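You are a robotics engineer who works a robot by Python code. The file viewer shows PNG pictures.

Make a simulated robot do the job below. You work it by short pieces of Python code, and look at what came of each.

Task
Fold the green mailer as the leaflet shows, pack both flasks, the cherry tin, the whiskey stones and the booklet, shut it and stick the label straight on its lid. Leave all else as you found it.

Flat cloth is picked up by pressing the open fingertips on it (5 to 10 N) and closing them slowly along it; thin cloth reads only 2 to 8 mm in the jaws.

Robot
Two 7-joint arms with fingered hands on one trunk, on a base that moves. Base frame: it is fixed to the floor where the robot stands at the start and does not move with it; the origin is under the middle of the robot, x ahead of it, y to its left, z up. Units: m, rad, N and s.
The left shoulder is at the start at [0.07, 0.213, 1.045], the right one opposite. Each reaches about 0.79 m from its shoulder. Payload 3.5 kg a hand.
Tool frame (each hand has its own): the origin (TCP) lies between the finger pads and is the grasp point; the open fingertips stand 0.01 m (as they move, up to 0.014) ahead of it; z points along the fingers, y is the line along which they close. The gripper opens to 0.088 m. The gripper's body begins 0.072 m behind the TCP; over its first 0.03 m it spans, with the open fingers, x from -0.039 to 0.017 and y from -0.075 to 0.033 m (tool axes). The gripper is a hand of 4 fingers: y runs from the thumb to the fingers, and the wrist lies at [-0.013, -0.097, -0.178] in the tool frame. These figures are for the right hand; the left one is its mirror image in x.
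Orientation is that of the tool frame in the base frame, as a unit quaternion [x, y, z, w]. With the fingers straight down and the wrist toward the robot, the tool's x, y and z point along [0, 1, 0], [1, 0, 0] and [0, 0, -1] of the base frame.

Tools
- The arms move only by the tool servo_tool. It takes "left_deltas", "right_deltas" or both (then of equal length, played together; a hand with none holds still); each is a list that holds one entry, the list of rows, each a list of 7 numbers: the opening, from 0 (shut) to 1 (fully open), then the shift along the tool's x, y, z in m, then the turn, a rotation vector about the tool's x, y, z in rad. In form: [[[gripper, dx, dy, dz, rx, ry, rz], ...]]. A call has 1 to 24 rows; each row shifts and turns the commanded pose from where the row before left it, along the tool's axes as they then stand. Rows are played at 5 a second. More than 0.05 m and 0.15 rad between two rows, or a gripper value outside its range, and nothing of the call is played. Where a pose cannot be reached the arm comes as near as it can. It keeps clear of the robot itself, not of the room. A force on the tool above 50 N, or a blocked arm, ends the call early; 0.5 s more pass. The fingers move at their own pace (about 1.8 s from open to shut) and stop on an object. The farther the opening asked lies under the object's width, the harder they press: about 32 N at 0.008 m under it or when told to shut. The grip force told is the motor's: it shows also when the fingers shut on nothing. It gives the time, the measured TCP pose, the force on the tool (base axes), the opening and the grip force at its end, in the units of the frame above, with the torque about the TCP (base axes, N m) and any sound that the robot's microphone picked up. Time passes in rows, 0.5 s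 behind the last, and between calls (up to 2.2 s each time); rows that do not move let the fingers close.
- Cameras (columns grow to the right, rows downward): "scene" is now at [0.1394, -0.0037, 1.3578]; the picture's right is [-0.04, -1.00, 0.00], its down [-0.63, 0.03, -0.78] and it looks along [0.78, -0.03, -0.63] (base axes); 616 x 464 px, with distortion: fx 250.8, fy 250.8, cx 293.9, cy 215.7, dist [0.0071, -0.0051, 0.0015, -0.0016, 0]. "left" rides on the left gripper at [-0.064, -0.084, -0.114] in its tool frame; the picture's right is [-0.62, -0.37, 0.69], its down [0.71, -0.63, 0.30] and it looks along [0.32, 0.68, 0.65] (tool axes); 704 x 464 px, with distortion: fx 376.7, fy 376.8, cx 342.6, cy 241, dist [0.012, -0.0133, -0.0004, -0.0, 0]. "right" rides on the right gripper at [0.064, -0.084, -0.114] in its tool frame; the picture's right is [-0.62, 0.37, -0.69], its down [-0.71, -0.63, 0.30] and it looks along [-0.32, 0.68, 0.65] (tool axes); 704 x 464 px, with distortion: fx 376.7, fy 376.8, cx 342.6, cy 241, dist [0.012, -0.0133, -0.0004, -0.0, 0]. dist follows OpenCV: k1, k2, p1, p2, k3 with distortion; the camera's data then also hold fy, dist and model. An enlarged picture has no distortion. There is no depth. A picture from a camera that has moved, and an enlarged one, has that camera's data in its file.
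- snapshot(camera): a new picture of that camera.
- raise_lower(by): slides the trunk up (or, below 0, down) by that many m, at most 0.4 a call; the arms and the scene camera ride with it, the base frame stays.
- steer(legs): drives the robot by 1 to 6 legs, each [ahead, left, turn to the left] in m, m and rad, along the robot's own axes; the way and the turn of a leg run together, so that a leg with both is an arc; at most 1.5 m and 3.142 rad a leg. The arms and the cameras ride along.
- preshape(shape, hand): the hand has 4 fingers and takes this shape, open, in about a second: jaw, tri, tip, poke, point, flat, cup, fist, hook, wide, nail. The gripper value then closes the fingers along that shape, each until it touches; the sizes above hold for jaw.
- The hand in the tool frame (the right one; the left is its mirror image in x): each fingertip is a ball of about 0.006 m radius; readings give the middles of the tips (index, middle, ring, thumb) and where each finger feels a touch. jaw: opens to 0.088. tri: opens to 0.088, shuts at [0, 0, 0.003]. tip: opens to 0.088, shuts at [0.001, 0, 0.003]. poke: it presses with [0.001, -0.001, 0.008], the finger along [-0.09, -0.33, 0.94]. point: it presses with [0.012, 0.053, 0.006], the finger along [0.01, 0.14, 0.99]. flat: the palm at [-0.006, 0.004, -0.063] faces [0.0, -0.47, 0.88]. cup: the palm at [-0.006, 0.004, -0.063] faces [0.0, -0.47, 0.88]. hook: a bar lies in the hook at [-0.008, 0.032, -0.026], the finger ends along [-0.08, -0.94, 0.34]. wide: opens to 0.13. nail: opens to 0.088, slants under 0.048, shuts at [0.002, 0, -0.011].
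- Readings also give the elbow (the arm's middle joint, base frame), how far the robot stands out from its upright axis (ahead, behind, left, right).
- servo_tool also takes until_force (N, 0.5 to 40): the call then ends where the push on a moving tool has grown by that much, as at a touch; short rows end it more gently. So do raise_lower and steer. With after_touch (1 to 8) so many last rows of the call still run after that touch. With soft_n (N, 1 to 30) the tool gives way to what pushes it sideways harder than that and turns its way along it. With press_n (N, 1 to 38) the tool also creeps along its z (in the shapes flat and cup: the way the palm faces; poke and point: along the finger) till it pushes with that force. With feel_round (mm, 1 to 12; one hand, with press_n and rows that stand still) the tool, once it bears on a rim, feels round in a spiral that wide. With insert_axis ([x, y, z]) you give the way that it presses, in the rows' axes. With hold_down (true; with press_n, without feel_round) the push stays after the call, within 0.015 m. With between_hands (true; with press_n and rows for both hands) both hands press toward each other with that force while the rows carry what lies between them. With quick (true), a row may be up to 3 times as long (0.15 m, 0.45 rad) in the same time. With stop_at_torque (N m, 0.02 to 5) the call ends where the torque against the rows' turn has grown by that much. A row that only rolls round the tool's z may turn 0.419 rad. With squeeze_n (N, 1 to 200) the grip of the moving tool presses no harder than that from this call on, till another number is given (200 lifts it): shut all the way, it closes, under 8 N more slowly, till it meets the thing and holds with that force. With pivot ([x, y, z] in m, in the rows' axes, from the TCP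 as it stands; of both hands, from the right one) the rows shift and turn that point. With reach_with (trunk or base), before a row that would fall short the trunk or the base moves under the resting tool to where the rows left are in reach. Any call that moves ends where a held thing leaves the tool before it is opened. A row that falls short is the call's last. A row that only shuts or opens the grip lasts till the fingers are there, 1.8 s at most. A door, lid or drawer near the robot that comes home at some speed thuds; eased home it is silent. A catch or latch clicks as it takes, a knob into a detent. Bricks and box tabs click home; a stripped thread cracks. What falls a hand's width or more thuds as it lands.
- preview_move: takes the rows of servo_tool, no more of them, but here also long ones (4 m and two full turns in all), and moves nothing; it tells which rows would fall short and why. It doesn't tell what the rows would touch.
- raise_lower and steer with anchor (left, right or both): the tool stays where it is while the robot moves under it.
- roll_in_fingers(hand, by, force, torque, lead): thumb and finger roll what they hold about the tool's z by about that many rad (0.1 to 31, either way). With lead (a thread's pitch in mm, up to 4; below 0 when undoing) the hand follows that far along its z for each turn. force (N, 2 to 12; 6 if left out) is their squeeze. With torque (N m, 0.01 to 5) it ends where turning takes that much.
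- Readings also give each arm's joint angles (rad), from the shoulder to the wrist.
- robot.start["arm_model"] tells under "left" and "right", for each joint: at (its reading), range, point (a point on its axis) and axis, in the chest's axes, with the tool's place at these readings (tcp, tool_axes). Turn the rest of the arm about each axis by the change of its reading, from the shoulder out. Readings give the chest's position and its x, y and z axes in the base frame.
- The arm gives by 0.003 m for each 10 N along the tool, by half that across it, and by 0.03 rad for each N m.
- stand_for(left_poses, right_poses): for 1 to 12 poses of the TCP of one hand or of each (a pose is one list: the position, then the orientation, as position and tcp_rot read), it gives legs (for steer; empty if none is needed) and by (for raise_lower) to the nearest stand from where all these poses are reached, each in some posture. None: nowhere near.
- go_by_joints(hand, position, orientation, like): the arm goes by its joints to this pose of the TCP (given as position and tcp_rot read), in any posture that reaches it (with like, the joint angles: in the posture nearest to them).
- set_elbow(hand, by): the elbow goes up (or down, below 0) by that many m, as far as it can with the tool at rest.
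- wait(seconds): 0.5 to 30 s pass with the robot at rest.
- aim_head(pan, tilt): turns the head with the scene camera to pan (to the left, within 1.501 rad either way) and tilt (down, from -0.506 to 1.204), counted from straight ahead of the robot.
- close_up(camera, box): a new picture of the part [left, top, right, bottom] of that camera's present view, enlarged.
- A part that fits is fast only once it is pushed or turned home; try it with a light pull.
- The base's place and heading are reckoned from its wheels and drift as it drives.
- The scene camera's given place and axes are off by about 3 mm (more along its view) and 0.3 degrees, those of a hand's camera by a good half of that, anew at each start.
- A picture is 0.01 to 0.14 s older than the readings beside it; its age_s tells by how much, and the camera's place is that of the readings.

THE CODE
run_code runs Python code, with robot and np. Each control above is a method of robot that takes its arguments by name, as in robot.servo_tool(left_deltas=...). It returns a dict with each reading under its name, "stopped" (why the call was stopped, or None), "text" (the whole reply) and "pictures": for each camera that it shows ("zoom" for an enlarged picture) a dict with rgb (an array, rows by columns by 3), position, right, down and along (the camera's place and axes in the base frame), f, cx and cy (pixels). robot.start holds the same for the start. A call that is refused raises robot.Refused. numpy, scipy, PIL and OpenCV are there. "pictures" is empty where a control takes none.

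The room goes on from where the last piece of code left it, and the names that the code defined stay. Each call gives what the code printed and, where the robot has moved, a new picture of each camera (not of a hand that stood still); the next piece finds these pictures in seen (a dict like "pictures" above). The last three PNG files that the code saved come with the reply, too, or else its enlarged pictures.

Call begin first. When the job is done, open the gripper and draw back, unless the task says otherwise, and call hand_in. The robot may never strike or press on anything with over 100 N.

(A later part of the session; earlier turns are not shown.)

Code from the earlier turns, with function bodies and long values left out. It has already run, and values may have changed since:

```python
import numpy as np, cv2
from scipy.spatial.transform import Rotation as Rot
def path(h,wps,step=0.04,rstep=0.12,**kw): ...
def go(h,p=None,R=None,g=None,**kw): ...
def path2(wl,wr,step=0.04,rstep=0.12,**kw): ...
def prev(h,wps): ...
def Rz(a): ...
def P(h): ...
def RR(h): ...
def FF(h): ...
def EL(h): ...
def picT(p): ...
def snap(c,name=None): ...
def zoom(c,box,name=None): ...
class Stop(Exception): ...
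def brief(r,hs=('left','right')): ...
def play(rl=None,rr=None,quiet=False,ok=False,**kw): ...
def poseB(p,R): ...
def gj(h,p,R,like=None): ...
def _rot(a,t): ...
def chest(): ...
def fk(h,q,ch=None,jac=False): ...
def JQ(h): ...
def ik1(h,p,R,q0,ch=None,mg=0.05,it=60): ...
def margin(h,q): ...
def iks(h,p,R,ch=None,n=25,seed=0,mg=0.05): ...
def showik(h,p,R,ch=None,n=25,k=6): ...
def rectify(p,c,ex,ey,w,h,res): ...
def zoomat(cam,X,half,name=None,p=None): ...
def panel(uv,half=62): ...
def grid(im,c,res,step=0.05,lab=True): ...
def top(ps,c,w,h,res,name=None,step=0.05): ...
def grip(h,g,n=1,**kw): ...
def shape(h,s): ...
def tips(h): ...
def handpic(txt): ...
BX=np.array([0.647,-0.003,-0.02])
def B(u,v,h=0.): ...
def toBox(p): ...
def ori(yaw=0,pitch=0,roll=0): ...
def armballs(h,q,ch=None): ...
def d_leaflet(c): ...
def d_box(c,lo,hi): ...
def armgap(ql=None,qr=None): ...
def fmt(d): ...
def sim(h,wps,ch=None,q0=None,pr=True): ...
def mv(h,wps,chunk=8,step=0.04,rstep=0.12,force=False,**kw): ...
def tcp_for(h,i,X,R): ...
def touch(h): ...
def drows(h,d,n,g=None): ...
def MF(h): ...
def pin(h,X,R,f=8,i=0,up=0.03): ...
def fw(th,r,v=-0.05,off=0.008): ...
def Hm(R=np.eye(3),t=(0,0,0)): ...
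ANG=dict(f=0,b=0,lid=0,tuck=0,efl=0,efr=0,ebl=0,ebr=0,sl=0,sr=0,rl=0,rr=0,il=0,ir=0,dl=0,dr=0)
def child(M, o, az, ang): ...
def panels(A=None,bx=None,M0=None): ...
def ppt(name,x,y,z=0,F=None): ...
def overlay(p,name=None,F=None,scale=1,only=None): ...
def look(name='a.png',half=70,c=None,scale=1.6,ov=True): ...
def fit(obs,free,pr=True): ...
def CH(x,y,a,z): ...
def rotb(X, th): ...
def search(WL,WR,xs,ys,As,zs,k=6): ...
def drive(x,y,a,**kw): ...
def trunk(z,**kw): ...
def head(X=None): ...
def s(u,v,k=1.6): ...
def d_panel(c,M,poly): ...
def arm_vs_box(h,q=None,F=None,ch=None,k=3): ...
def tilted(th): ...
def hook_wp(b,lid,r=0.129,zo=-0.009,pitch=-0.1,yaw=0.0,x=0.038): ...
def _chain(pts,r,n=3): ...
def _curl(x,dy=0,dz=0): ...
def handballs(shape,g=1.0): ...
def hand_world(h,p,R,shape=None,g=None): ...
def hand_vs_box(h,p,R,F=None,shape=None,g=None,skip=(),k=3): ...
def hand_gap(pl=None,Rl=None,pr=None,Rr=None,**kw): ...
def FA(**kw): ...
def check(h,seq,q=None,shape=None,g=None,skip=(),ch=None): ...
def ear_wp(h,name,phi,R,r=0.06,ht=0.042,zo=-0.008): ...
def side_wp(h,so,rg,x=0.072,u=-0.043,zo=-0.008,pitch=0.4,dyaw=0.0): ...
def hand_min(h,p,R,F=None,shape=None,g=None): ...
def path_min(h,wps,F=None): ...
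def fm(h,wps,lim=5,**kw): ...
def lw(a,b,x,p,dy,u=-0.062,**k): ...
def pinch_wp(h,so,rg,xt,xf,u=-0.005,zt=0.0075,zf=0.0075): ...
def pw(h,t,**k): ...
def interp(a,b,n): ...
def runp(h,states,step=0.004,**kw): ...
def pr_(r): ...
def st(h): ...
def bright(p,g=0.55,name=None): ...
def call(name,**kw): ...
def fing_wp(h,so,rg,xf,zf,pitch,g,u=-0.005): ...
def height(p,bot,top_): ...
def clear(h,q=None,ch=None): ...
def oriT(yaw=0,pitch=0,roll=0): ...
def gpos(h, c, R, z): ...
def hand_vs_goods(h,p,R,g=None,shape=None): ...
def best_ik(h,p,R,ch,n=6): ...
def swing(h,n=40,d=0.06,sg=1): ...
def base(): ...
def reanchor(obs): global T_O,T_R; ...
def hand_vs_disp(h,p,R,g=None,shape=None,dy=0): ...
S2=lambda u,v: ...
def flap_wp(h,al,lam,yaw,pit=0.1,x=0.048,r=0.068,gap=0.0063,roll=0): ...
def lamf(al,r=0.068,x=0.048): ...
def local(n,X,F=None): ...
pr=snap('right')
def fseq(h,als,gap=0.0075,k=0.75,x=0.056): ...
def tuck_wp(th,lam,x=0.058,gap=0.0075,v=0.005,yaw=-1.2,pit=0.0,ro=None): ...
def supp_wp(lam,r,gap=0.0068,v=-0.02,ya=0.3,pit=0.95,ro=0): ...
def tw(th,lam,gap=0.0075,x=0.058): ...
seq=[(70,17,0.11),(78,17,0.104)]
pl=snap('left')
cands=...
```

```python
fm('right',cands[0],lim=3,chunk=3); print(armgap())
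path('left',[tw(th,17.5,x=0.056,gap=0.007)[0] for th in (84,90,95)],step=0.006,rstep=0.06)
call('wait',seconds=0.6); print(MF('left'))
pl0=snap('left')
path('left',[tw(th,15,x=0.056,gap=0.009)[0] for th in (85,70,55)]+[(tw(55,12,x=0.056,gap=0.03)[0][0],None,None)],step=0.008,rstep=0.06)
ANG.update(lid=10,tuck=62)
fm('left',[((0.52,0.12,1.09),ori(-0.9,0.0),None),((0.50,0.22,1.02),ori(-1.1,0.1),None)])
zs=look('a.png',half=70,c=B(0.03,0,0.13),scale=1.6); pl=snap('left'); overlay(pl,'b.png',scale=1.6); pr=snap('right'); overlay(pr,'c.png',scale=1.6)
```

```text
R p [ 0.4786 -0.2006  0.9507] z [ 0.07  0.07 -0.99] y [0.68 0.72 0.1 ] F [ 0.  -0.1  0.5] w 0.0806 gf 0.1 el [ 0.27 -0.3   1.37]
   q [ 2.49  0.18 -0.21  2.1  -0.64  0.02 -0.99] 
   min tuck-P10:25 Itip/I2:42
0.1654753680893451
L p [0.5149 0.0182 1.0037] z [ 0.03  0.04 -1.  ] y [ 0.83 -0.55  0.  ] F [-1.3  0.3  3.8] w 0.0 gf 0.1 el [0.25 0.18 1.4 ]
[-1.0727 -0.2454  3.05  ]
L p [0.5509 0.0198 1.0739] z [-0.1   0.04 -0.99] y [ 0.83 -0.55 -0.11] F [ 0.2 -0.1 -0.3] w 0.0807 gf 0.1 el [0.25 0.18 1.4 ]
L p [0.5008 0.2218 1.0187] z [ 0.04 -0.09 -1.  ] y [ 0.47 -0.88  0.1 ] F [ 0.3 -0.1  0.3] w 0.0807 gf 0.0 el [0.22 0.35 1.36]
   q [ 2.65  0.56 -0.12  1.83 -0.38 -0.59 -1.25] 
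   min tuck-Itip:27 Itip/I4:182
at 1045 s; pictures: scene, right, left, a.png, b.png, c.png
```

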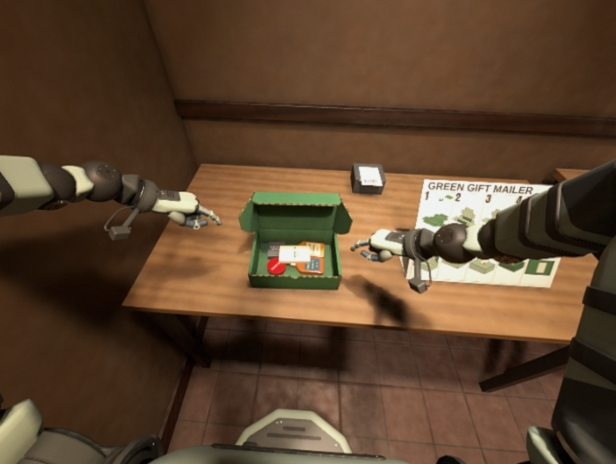

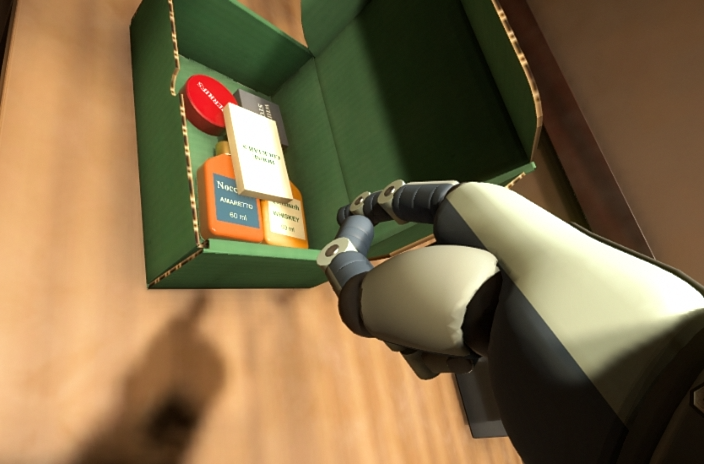

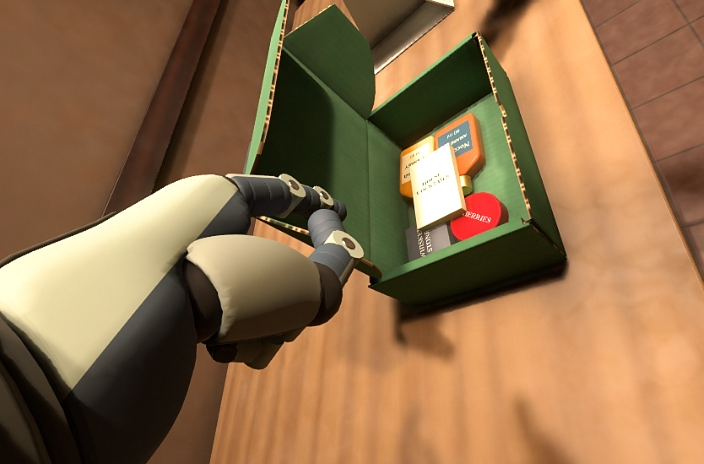

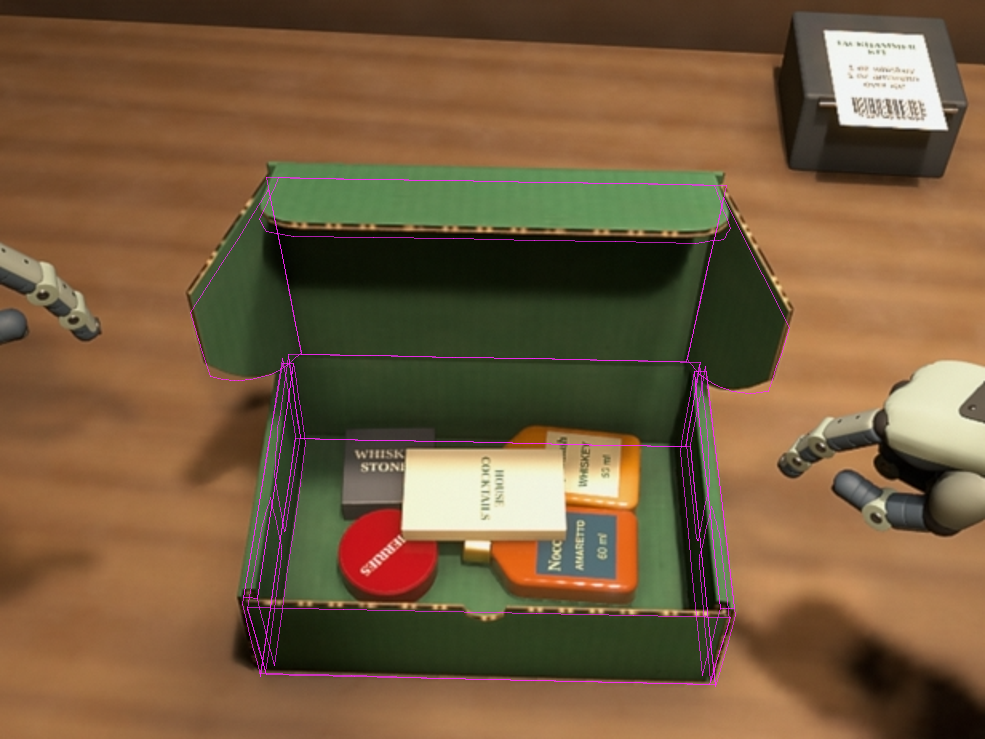

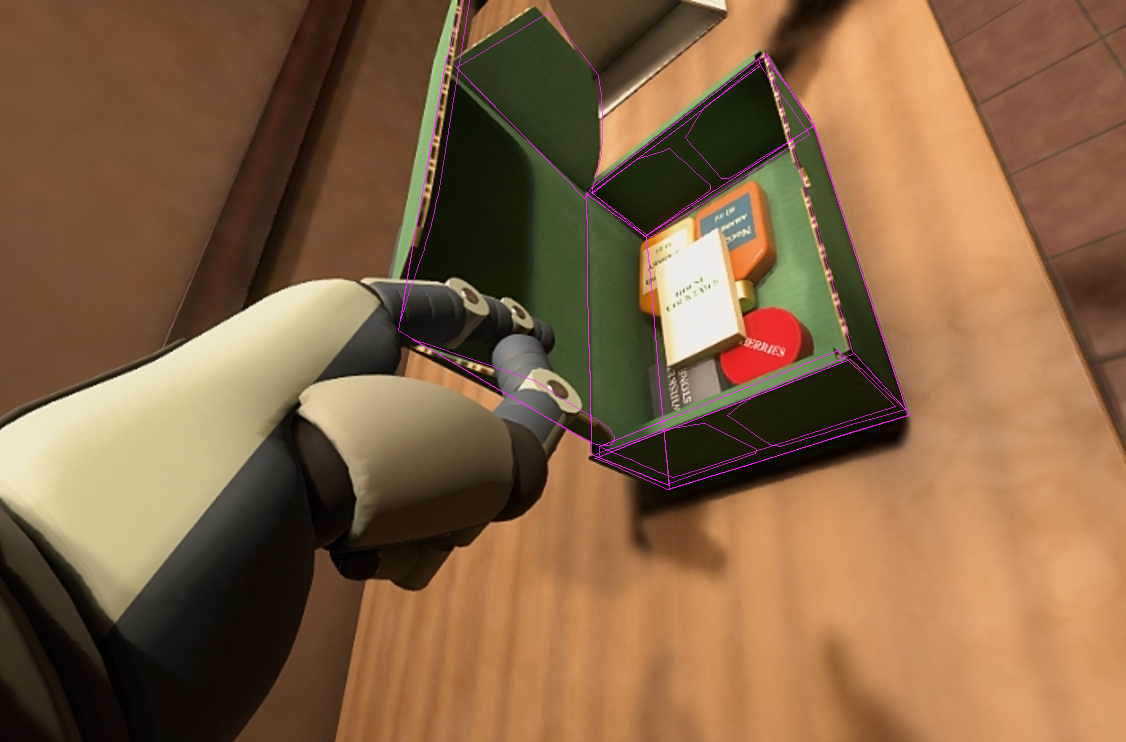

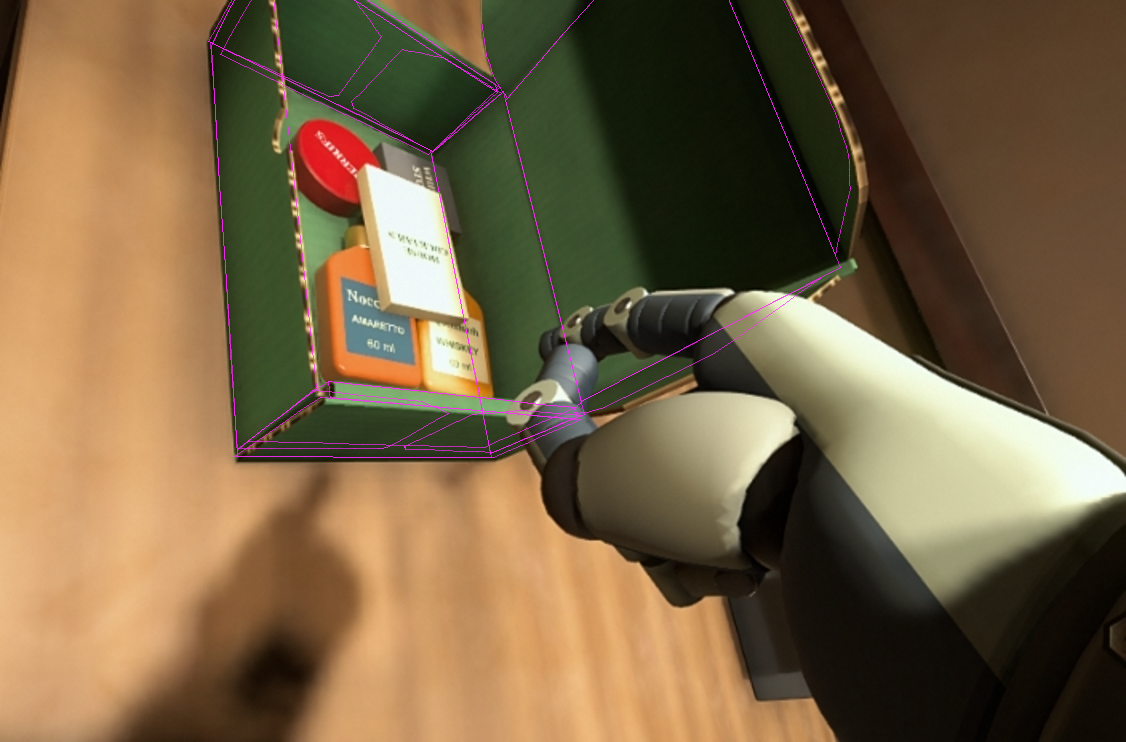

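```python
ANG.update(lid=7.5,tuck=63,dl=60,dr=64); BX[:]=[0.5635,-0.0085,0.018]
def sq(al,lam,x=0.027,r=0.115,gap=0.0085,pit=0.3,yaw=1.15,dal=(0,0)):
    return [flap_wp(h,al+d,lam,yaw,pit,x=x,r=r,gap=gap)[0] for h,d in zip(('left','right'),dal)]
for al,lam in((62,7.5),(92,7.5),(92,30),(92,58)):
    wl,wr=sq(al,lam); F=FA(lid=lam,dl=al,dr=al)
    for h,w in(('left',wl),('right',wr)):
        q,e=ik1(h,w[0],w[1],JQ(h),None,0.02); print(al,lam,h[0],'e%.0f mg%.2f'%(e*1000,margin(h,q)),fmt(clear(h,q)),hand_vs_box(h,w[0],w[1],F,'point',1,('Itip',),k=3))
wl,wr=sq(62,7.5,gap=0.025)
print(path_min('left',[wl]),path_min('right',[wr]),prev('left',[wl])[:60],prev('right',[wr])[:60])
```

```text
62 7.5 l e0 mg0.91  dl-I8:1 lid-I8:20 tuck-I5:38
62 7.5 r e0 mg0.58 leaf 0.073 dr-I8:1 lid-I8:20 tuck-I5:38
92 7.5 l e0 mg0.88  dl-I8:1 lid-I8:20 tuck-I3:31
92 7.5 r e0 mg0.59  dr-I8:1 lid-I8:20 tuck-I3:31
92 30 l e0 mg0.82  dl-I8:1 lid-I6:17 tuck-I3:28
92 30 r e0 mg0.59  dr-I8:1 lid-I6:17 tuck-I3:28
92 58 l e0 mg0.84 wall 0.079 dl-I8:1 lid-I6:12 tuck-I3:29
92 58 r e0 mg0.58  dr-I8:1 lid-I6:12 tuck-I3:29
((10.0, 'dl-I8:10'), (304.0, 'Itip/I8:304')) ((-6.0, 'dr-I8:-6'), (317.0, 'Itip/I6:317')) every row is in reach
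left fingertips at the last pose, as n every row is in reach
right fingertips at the last pose, as
at 1045 s; pictures: scene
```

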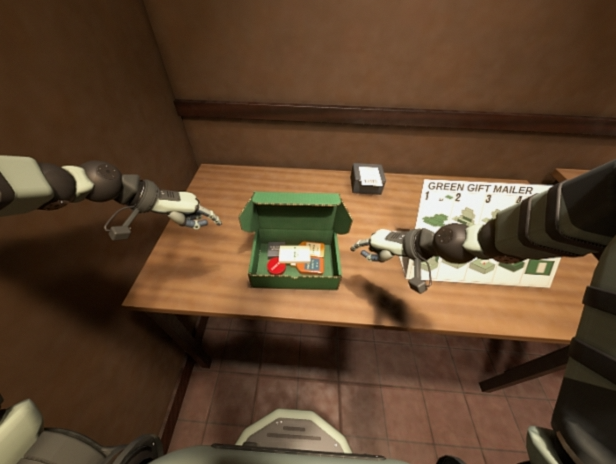

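```python
wl,wr=sq(62,7.5,gap=0.022)
fm('right',[(wr[0]+[-0.07,-0.03,0.02],ori(1.1,0.2),None),(wr[0]+[-0.01,-0.02,0.0],wr[1],None),wr],chunk=3)
fm('left',[(wl[0]+[-0.01,0.02,0.0],wl[1],None),wl],chunk=3)
W=[sq(al,lam) for al,lam in((62,7.5),(70,9),(78,10),(84,10),(89,10))]
path2([w[0] for w in W],[w[1] for w in W],step=0.005); call('wait',seconds=0.6); print(MF('left'),MF('right'),touch('left'),touch('right'))
ANG.update(lid=10,dl=90,dr=90)
zs=look('a.png',half=50,c=B(0.04,0,0.14),scale=2,ov=False); overlay(zs,'b.png',scale=2,only=['lid','dl','dr','il','ir','tuck'])
```

```text
R p [ 0.6203 -0.2019  0.9583] z [ 0.11  0.27 -0.96] y [0.37 0.88 0.29] F [ 0.3  0.8 -0.2] w 0.0806 gf 0.0 el [ 0.33 -0.35  1.24]
   q [ 1.98  0.39  0.09  1.11 -0.88 -0.57 -0.92] leaf 0.066
   min dr-I8:16 Itip/I7:320
L p [0.6119 0.1875 0.9572] z [ 0.13 -0.27 -0.95] y [ 0.41 -0.86  0.3 ] F [-0.2  0.1 -0.1] w 0.0807 gf 0.0 el [0.31 0.35 1.24]
   q [ 2.05  0.61  0.26  1.26 -0.58 -0.66 -1.18] 
   min dl-I8:14 Itip/Itip:276
L p [0.5948 0.1685 0.956 ] z [ 0.12 -0.27 -0.95] y [ 0.41 -0.86  0.3 ] F [ 0.4  2.1 -0.3] w 0.0807 gf 0.1 el [0.31 0.35 1.26]
R p [ 0.6013 -0.1833  0.9531] z [ 0.12  0.28 -0.95] y [0.37 0.88 0.3 ] F [-0.  -0.9 -0.7] w 0.0806 gf 0.0 el [ 0.33 -0.34  1.26]
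[ 0.6564  2.6301 -0.2   ] [ 0.6829 -1.9335 -0.34  ] [[-0.0151, 0.0568, 0.0047], None, None, None] [[0.0155, 0.0566, 0.0054], None, None, None]
at 1053 s; pictures: scene, right, left, a.png, b.png
```

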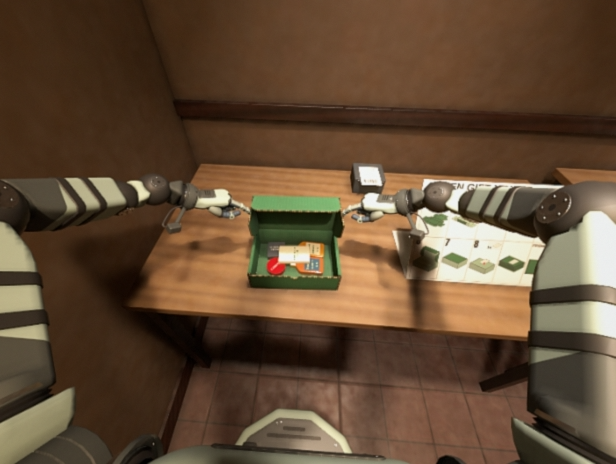

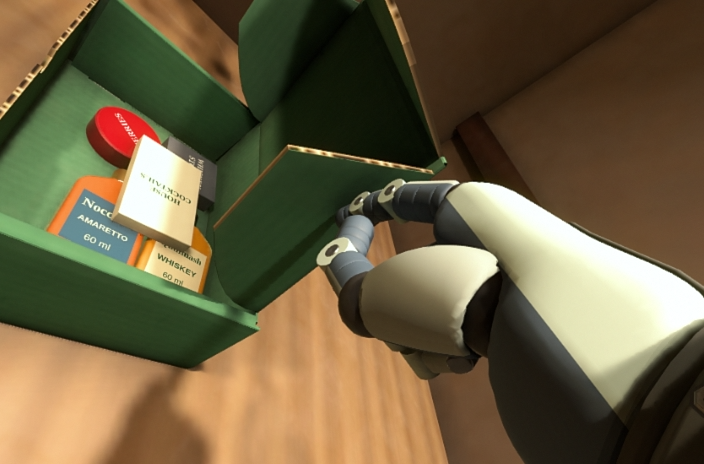

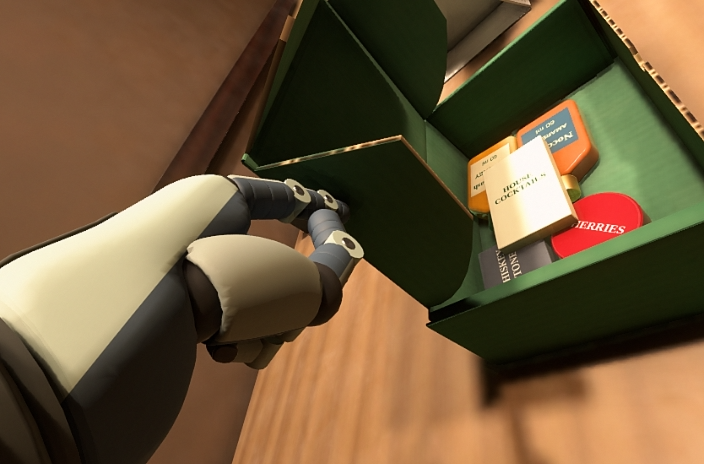

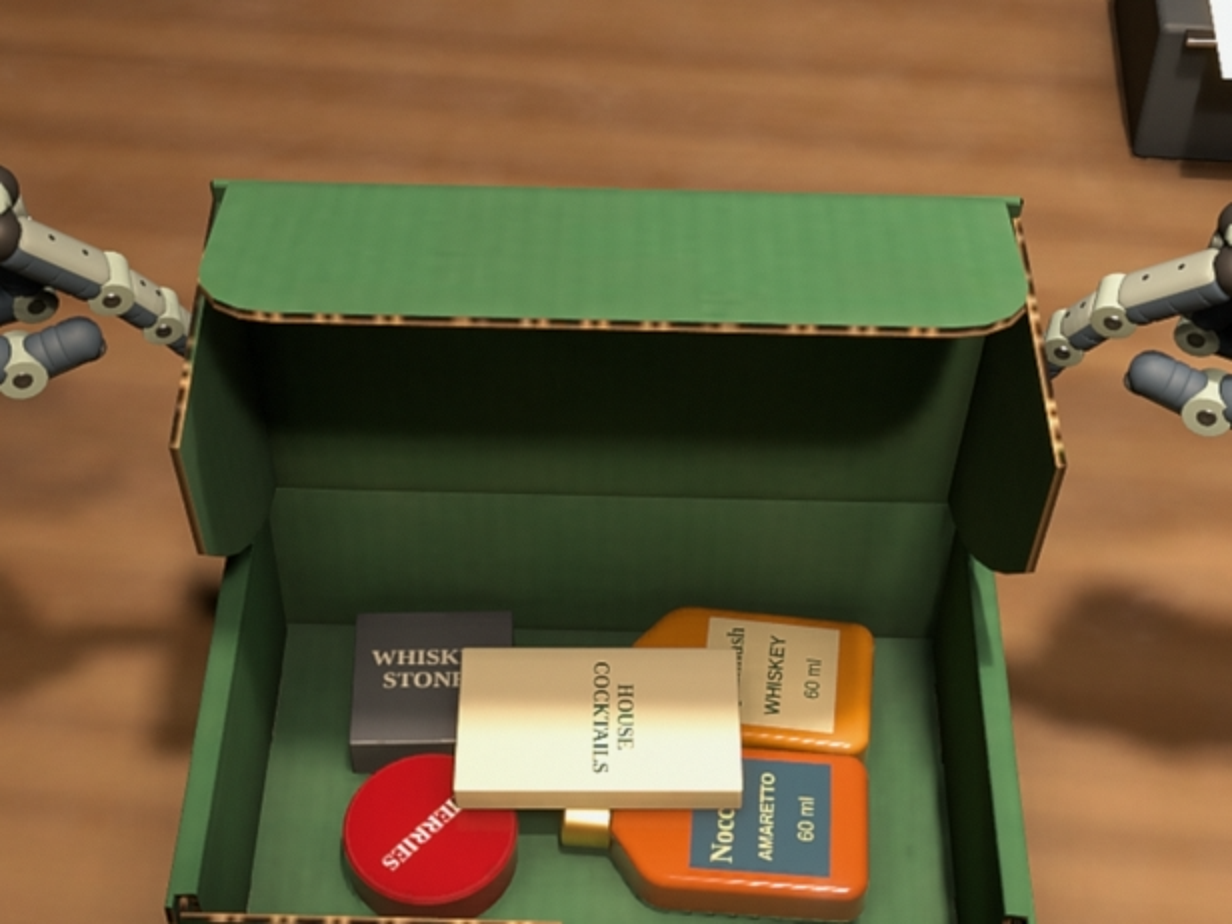

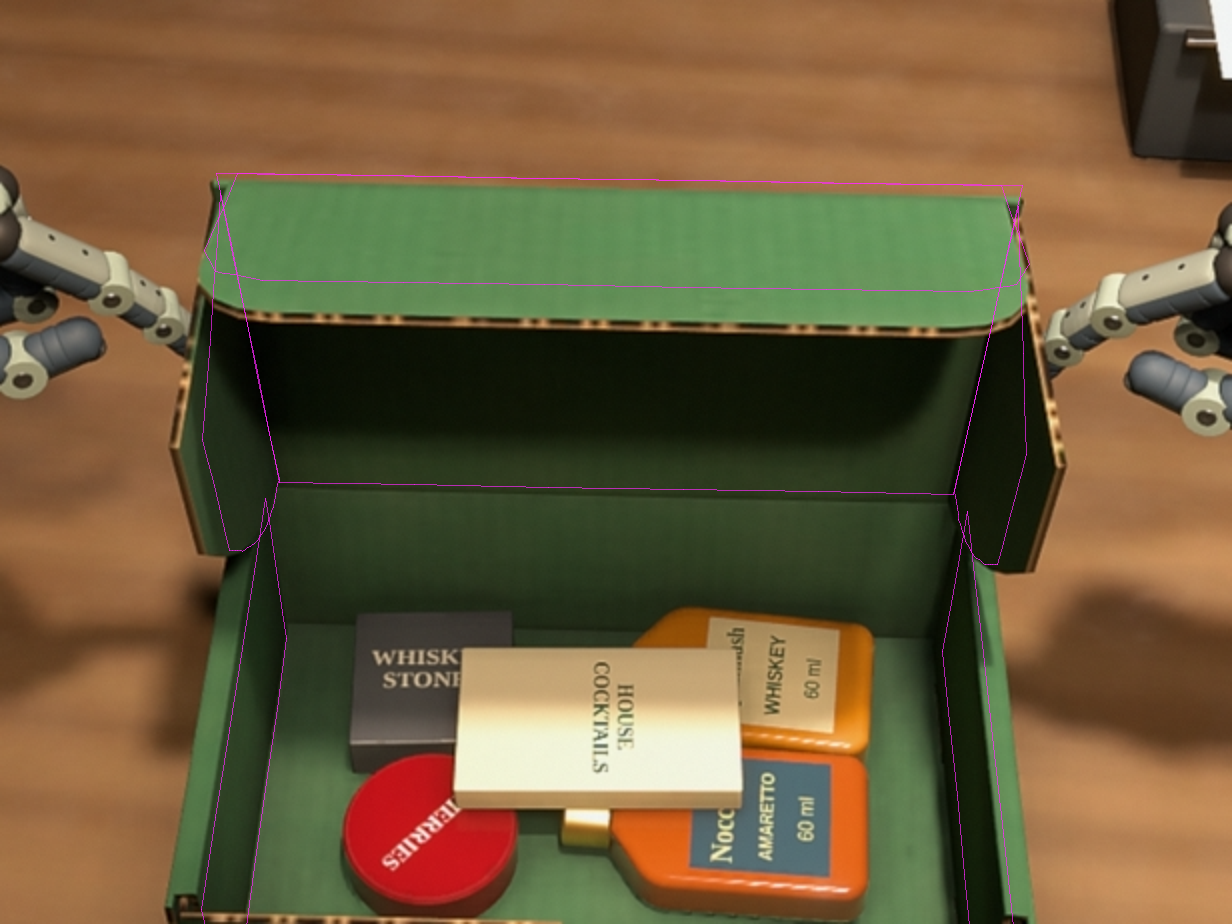

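```python
S2=lambda u,v:s(u,v,2)
fit([(zs,S2(174,444),'dl',(.069,-.126)),(zs,S2(201,553),'dl',(.069,-.068)),(zs,S2(1062,463),'dr',(.069,.126)),(zs,S2(1033,571),'dr',(.069,.068)),(zs,S2(213,184),'lid',(.159,.114)),(zs,S2(1021,202),'lid',(.159,-.114)),(zs,S2(275,489),'b',(.078,.114)),(zs,S2(949,502),'b',(.078,-.114))],['lid','dl','dr','b'])
ev=Rz(BX[2])@np.array([0,1.,0])
path2([(P('left')-ev*0.0048,None,None)],[(P('right')+ev*0.0056,None,None)],step=0.002); call('wait',seconds=0.6); print(MF('left'),MF('right'))
ANG.update(dl=95,dr=95)
zs=look('a.png',half=50,c=B(0.04,0,0.14),scale=2,ov=False); overlay(zs,'b.png',scale=2,only=['lid','dl','dr','il','ir','tuck'])
```

```text
BX [ 0.5635 -0.0085  0.018 ] {'lid': np.float64(8.1), 'dl': np.float64(83.3), 'dr': np.float64(81.8), 'b': np.float64(89.2)} res mm [1.2 1.3 0.4 0.4 0.7 2.2 1.2 1.9]
L p [0.5967 0.1637 0.9574] z [ 0.12 -0.27 -0.96] y [ 0.41 -0.87  0.29] F [ 0.9  3.3 -0.9] w 0.0804 gf 0.1 el [0.31 0.34 1.26]
R p [ 0.6002 -0.1793  0.9542] z [ 0.12  0.28 -0.95] y [0.38 0.88 0.3 ] F [ 0.3 -4.   0. ] w 0.0806 gf 0.1 el [ 0.33 -0.34  1.26]
[ 1.0071  3.9343 -1.1   ] [ 1.2206 -3.2945 -0.75  ]
at 1054 s; pictures: scene, right, left, a.png, b.png
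```

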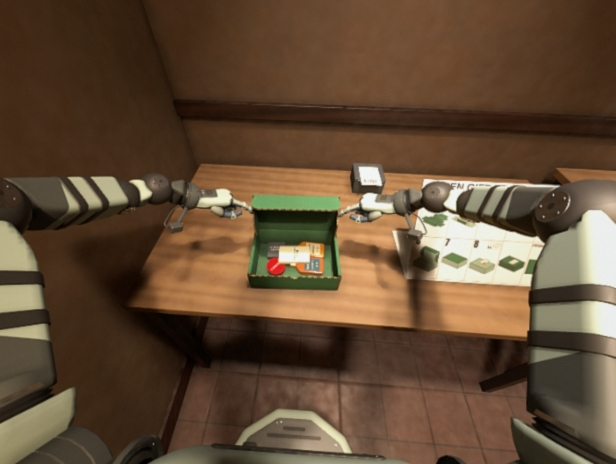

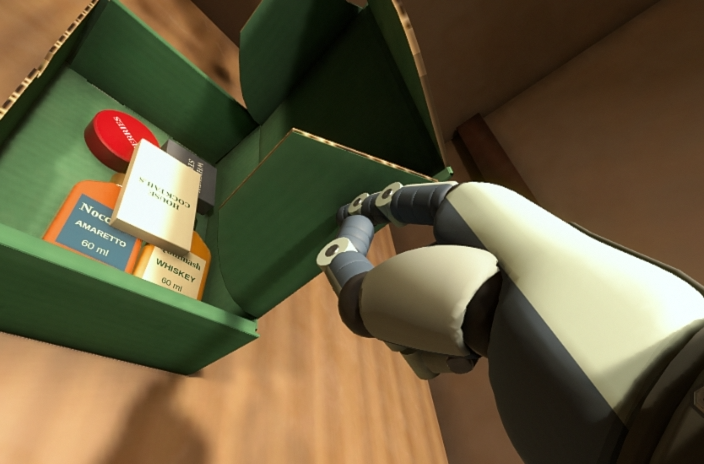

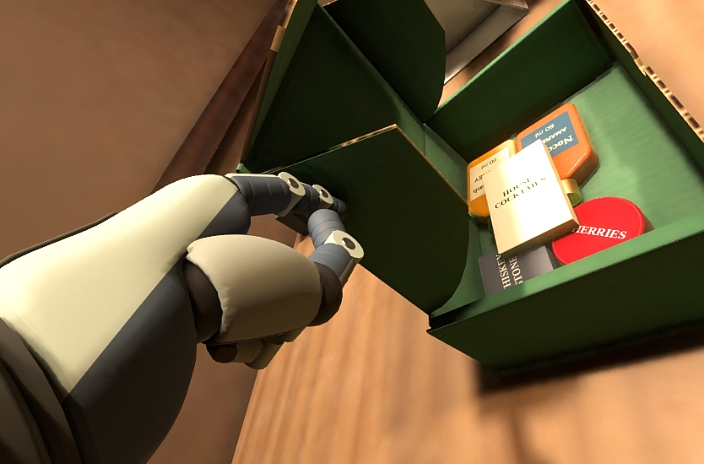

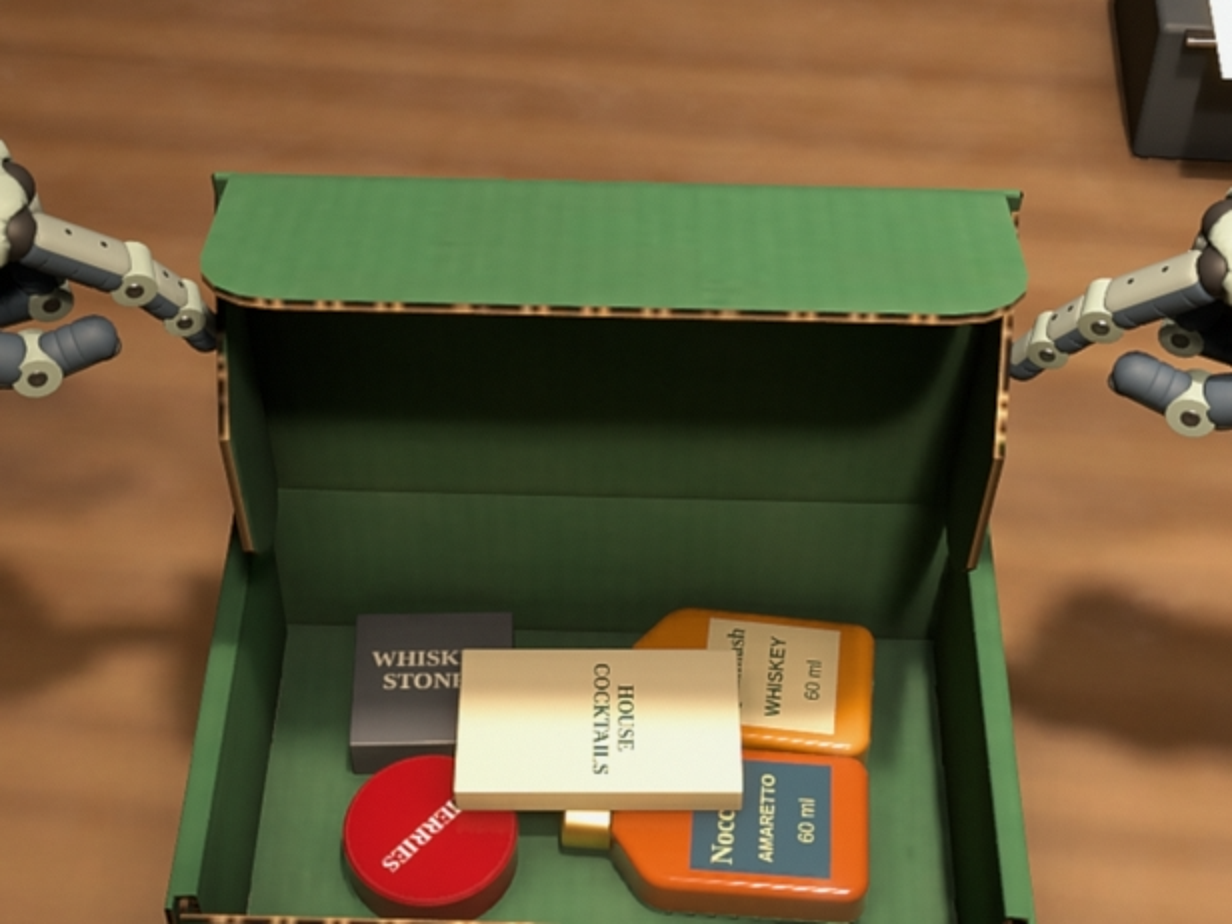

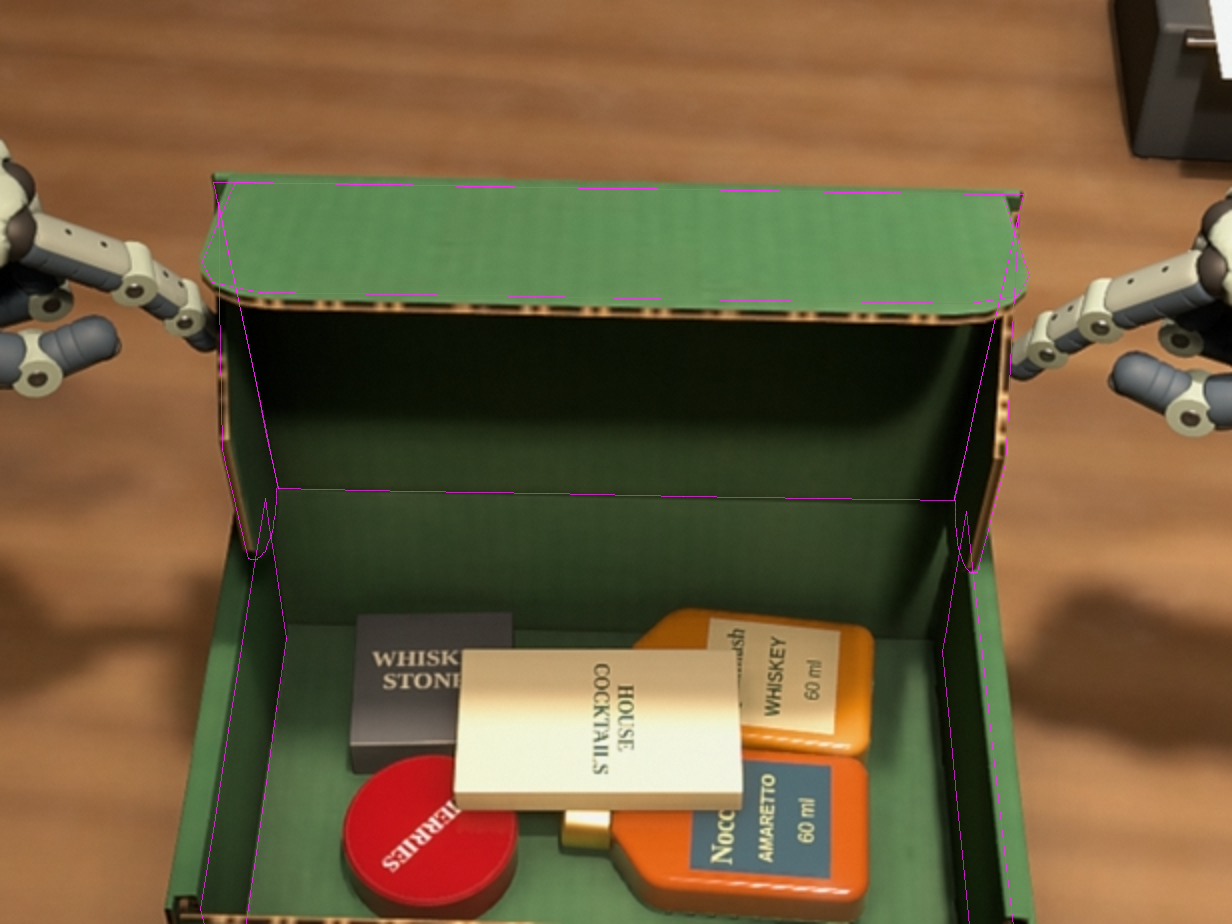

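```python
ANG.update(lid=6.5,b=89.2)
def swingpt(X,deg,F=None):
    F=panels() if F is None else F; M=F['lid'][0]; o=M[:3,3]; a=M[:3,1]
    return o+Rot.from_rotvec(-a*np.radians(deg)).apply(np.array(X)-o)
T0={h:tips(h)[0] for h in('left','right')}; P0={h:P(h) for h in T0}; F0=panels()
print(local('dl',T0['left']),local('dr',T0['right']))
def swing2(degs,step=0.005):
    w={h:[(P0[h]+swingpt(T0[h],d,F0)-T0[h],None,None) for d in degs] for h in T0}
    ev_={h:RR(h) for h in T0}
    return path2(w['left'],w['right'],step=step)
print(toBox(swingpt(T0['left'],12)),toBox(T0['left']))
import inspect; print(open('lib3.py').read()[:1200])
```

```text
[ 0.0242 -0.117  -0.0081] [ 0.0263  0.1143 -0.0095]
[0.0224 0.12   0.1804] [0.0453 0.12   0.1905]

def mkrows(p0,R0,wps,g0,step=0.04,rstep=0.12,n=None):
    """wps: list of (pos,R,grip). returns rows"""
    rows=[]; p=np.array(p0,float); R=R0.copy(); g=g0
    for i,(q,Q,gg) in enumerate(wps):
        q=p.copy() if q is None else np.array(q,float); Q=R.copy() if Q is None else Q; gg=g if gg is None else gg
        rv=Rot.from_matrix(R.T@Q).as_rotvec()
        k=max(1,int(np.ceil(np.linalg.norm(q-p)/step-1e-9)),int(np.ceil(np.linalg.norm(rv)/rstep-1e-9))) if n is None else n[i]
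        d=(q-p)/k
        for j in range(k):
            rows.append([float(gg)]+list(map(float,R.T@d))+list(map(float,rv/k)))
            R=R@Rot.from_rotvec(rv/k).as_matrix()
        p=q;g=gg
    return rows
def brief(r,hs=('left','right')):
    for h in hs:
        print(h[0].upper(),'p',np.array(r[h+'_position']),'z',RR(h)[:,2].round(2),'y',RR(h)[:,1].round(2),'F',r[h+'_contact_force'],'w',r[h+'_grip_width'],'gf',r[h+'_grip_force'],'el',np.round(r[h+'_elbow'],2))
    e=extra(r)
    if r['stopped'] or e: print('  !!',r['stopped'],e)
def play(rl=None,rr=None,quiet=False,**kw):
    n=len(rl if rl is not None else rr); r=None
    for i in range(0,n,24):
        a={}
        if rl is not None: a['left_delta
at 1054 s; pictures: none, as the robot has not moved
```

```python
swing2([3,6,9,12,15]); call('wait',seconds=0.6); print(MF('left'),MF('right'))
ANG.update(lid=21.5)
zs=look('a.png',half=50,c=B(0.04,0,0.14),scale=1.6,ov=False); overlay(zs,'a.png',scale=1.6,only=['lid','dl','dr','il','ir','tuck','f'])
pr=snap('right'); overlay(pr,'b.png',scale=1.6,only=['lid','dr','tuck'])
```

```text
L p [0.5653 0.1612 0.9431] z [ 0.12 -0.27 -0.95] y [ 0.4  -0.87  0.3 ] F [0.  0.3 0.1] w 0.0804 gf 0.0 el [0.3  0.35 1.27]
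R p [ 0.5723 -0.1782  0.9418] z [ 0.12  0.28 -0.95] y [0.37 0.88 0.3 ] F [-0.8 -0.5  0.5] w 0.0002 gf 0.0 el [ 0.33 -0.34  1.27]
[0.1038 0.7551 0.68  ] [ 0.1258 -1.0355  0.37  ]
at 1058 s; pictures: scene, right, left, a.png, b.png
```

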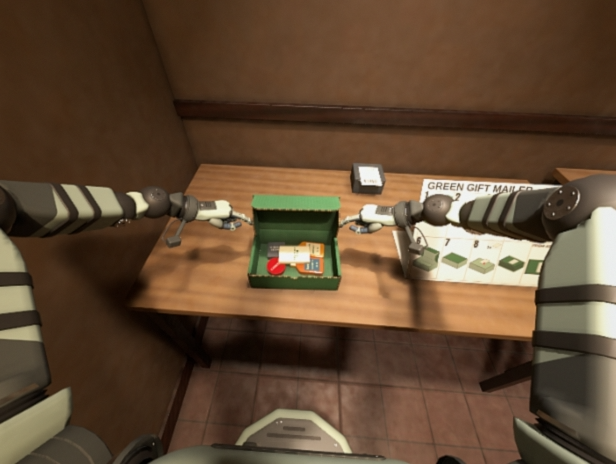

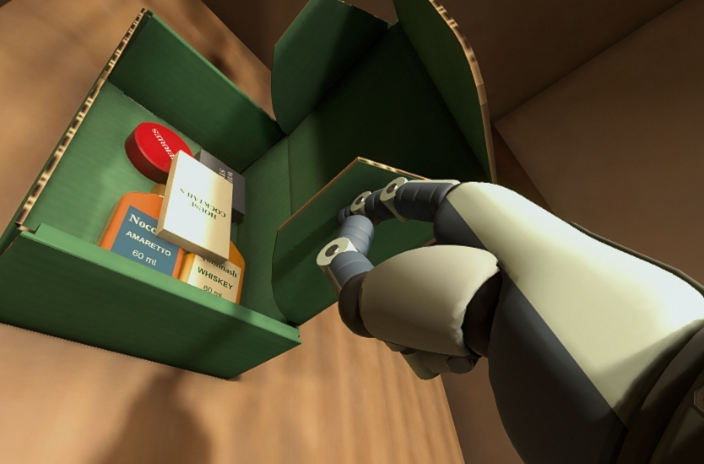

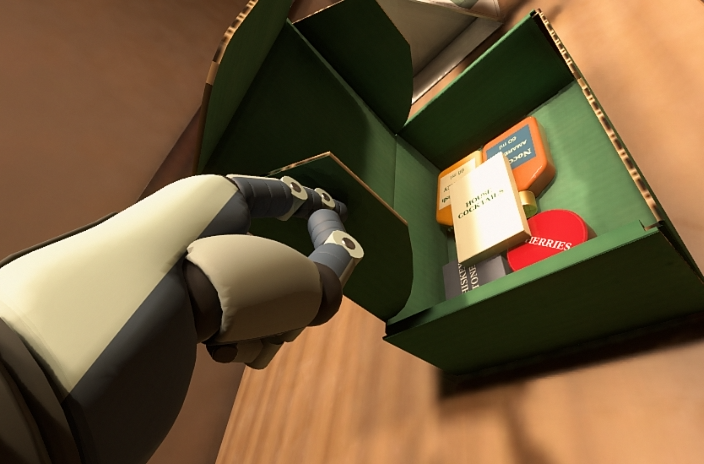

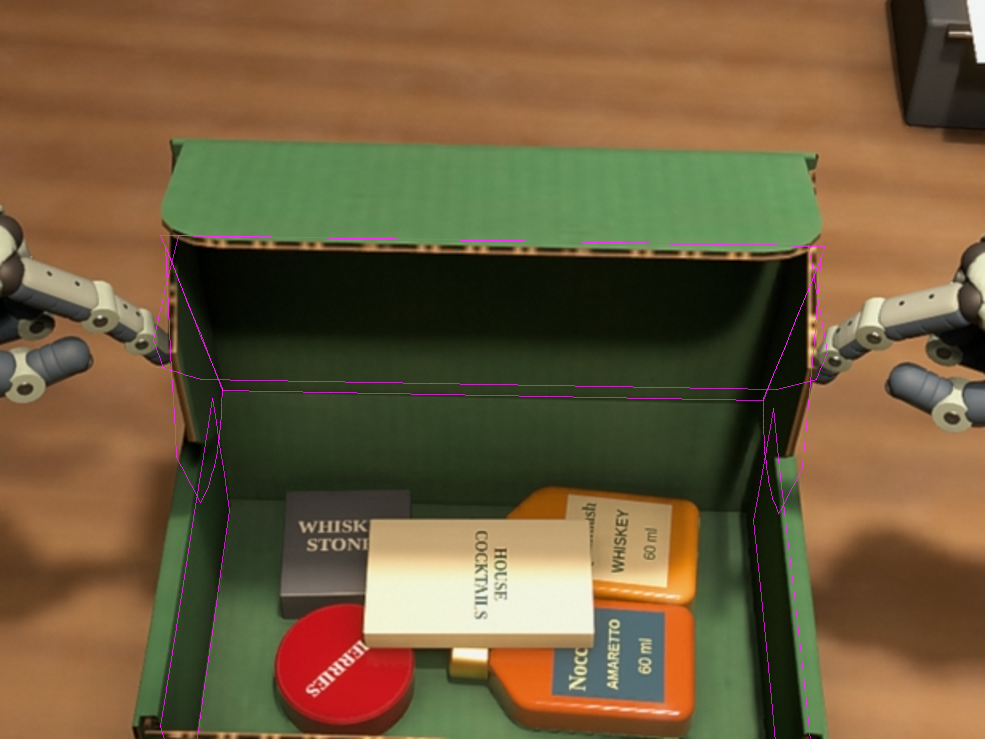

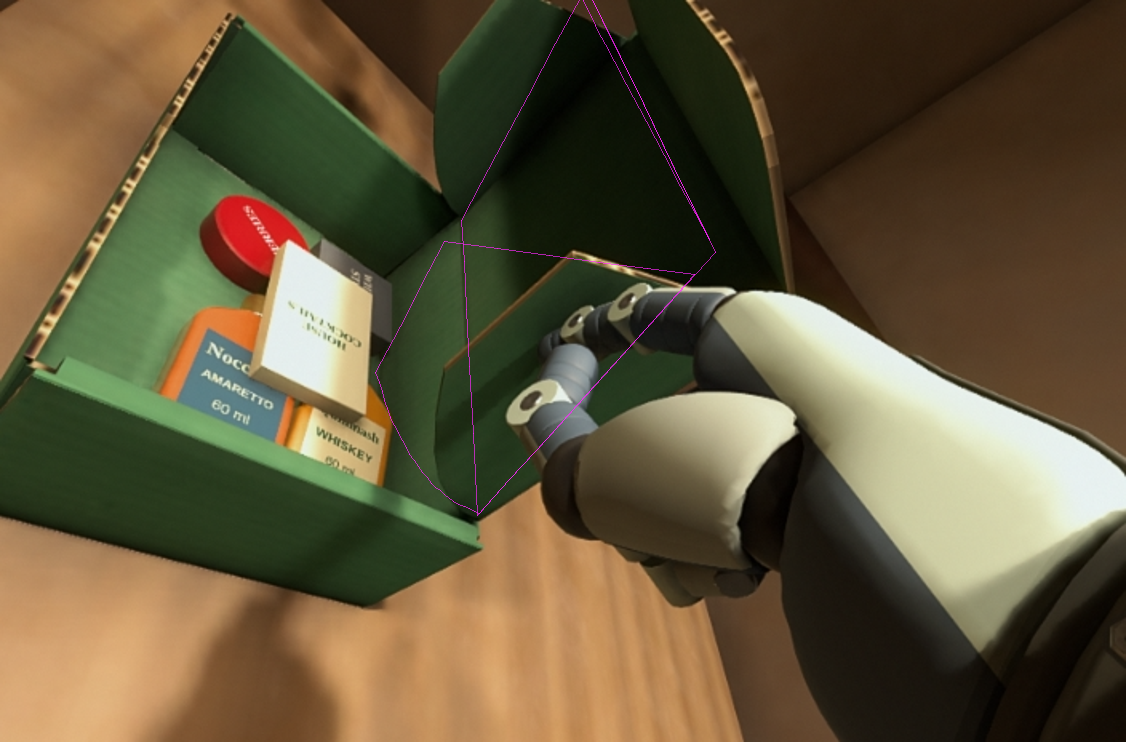

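```python
ANG.update(lid=6.5,b=89.2,dl=93,dr=93,tuck=67)
def corner(h,al,lam,xt=0.044,rt=0.116,ri=0.12,vi=0.094,gt=0.0085,gi=0.0075,psi=0.5,rti=None):
    sg=1 if h=='right' else -1; n='d'+h[0]; F=FA(**{n:al,'lid':lam})
    Th=ppt(n,xt,sg*rt,-gt,F=F); In=ppt('lid',ri,-sg*vi,-gi,F=F); y=In-Th; L=np.linalg.norm(y); y/=L
    M=F['lid'][0]; z=-M[:3,0]*np.cos(psi)+sg*M[:3,1]*np.sin(psi); z-=y*(z@y); z/=np.linalg.norm(z); R=np.c_[np.cross(y,z),y,z]
    g=float(np.clip((L-0.0115)/0.088,0,1))
    return ((Th+In)/2-R@np.array([0,-0.0005,0.0025]),R,g)
skipT=('Itip','I8','Ttip','T8')
for psi in (0.35,0.6):
  for h in('left','right'):
    q=JQ(h)
    for al,lam,gi in((60,7,0.015),(94,7,0.0075),(94,25,0.0075),(94,48,0.0075)):
        w=corner(h,al,lam,psi=psi,gi=gi); F=FA(lid=lam,dl=al,dr=al)
        q,e=ik1(h,w[0],w[1],q,None,0.02); print(psi,h[0],al,lam,'g%.2f e%.0f mg%.2f'%(w[2],e*1000,margin(h,q)),q.round(1),fk(h,q)[2][3].round(2),fmt(clear(h,q)),hand_vs_box(h,w[0],w[1],F,'tip',w[2],skipT,k=3))
```

```text
0.35 l 60 7 g0.66 e0 mg0.80 [ 2.2  0.4  0.3  1.4 -0.3 -0.5 -0.8] [0.32 0.29 1.29]  lid-M5:3 dl-M5:3 tuck-I2:7
0.35 l 94 7 g0.53 e0 mg0.73 [ 2.2  0.4  0.3  1.6 -0.1 -0.1 -0.6] [0.31 0.3  1.3 ]  lid-M4:-4 dl-M4:-4 tuck-I2:3
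0.35 l 94 25 g0.53 e0 mg0.57 [ 2.2  0.5  0.3  1.9 -0.4  0.4 -0.9] [0.3  0.33 1.29]  lid-M4:-4 dl-M4:-4 tuck-I2:3
0.35 l 94 48 g0.53 e0 mg0.33 [ 1.8  0.6  0.3  2.  -1.1  0.6 -1.9] [0.32 0.36 1.19]  lid-M4:-4 dl-M4:-4 tuck-I2:3
0.35 r 60 7 g0.66 e0 mg0.58 [ 2.1  0.2  0.1  1.3 -0.6 -0.4 -0.5] [ 0.34 -0.29  1.29]  lid-M5:3 dr-M5:3 tuck-I2:7
0.35 r 94 7 g0.53 e0 mg0.56 [ 2.2  0.2  0.1  1.5 -0.4 -0.1 -0.4] [ 0.32 -0.28  1.32]  lid-M4:-4 dr-M4:-4 tuck-I2:3
0.35 r 94 25 g0.53 e0 mg0.61 [ 2.3  0.2  0.1  1.9 -0.6  0.4 -0.7] [ 0.32 -0.3   1.32]  lid-M4:-4 dr-M4:-4 tuck-I2:3
0.35 r 94 48 g0.53 e0 mg0.14 [ 1.9  0.3  0.1  2.  -1.3  0.8 -1.7] [ 0.35 -0.33  1.21]  lid-M4:-4 dr-M4:-4 tuck-I2:3
0.6 l 60 7 g0.66 e0 mg0.86 [ 2.   0.5  0.4  1.2 -0.4 -0.7 -0.7] [0.33 0.31 1.25]  dl-T7:5 lid-I7:6 tuck-I2:12
0.6 l 94 7 g0.53 e0 mg0.85 [ 2.1  0.5  0.4  1.5 -0.3 -0.3 -0.5] [0.32 0.33 1.27]  lid-M5:-1 dl-M4:-0 tuck-I2:6
0.6 l 94 25 g0.53 e0 mg0.70 [ 2.1  0.7  0.3  1.8 -0.5  0.1 -0.9] [0.3  0.36 1.26]  lid-M5:-1 dl-M4:-0 tuck-I2:6
0.6 l 94 48 g0.53 e0 mg0.50 [ 1.8  0.8  0.3  1.9 -1.   0.3 -1.6] [0.3  0.38 1.19] wall 0.059 lid-M5:-1 dl-M4:-0 tuck-I2:6
0.6 r 60 7 g0.66 e0 mg0.66 [ 2.   0.3  0.2  1.1 -0.7 -0.6 -0.4] [ 0.35 -0.31  1.25]  dr-T7:5 lid-I7:6 tuck-I2:12
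0.6 r 94 7 g0.53 e0 mg0.69 [ 2.1  0.3  0.2  1.4 -0.5 -0.3 -0.3] [ 0.33 -0.32  1.28]  lid-M5:-1 dr-M4:-0 tuck-I2:6
0.6 r 94 25 g0.53 e0 mg0.74 [ 2.2  0.3  0.1  1.7 -0.7  0.2 -0.7] [ 0.32 -0.34  1.29]  lid-M5:-1 dr-M4:-0 tuck-I2:6
0.6 r 94 48 g0.53 e0 mg0.29 [ 1.9  0.4  0.1  1.9 -1.2  0.4 -1.4] [ 0.34 -0.36  1.21]  lid-M5:-1 dr-M4:-0 tuck-I2:6
at 1058 s; pictures: none, as the robot has not moved
```

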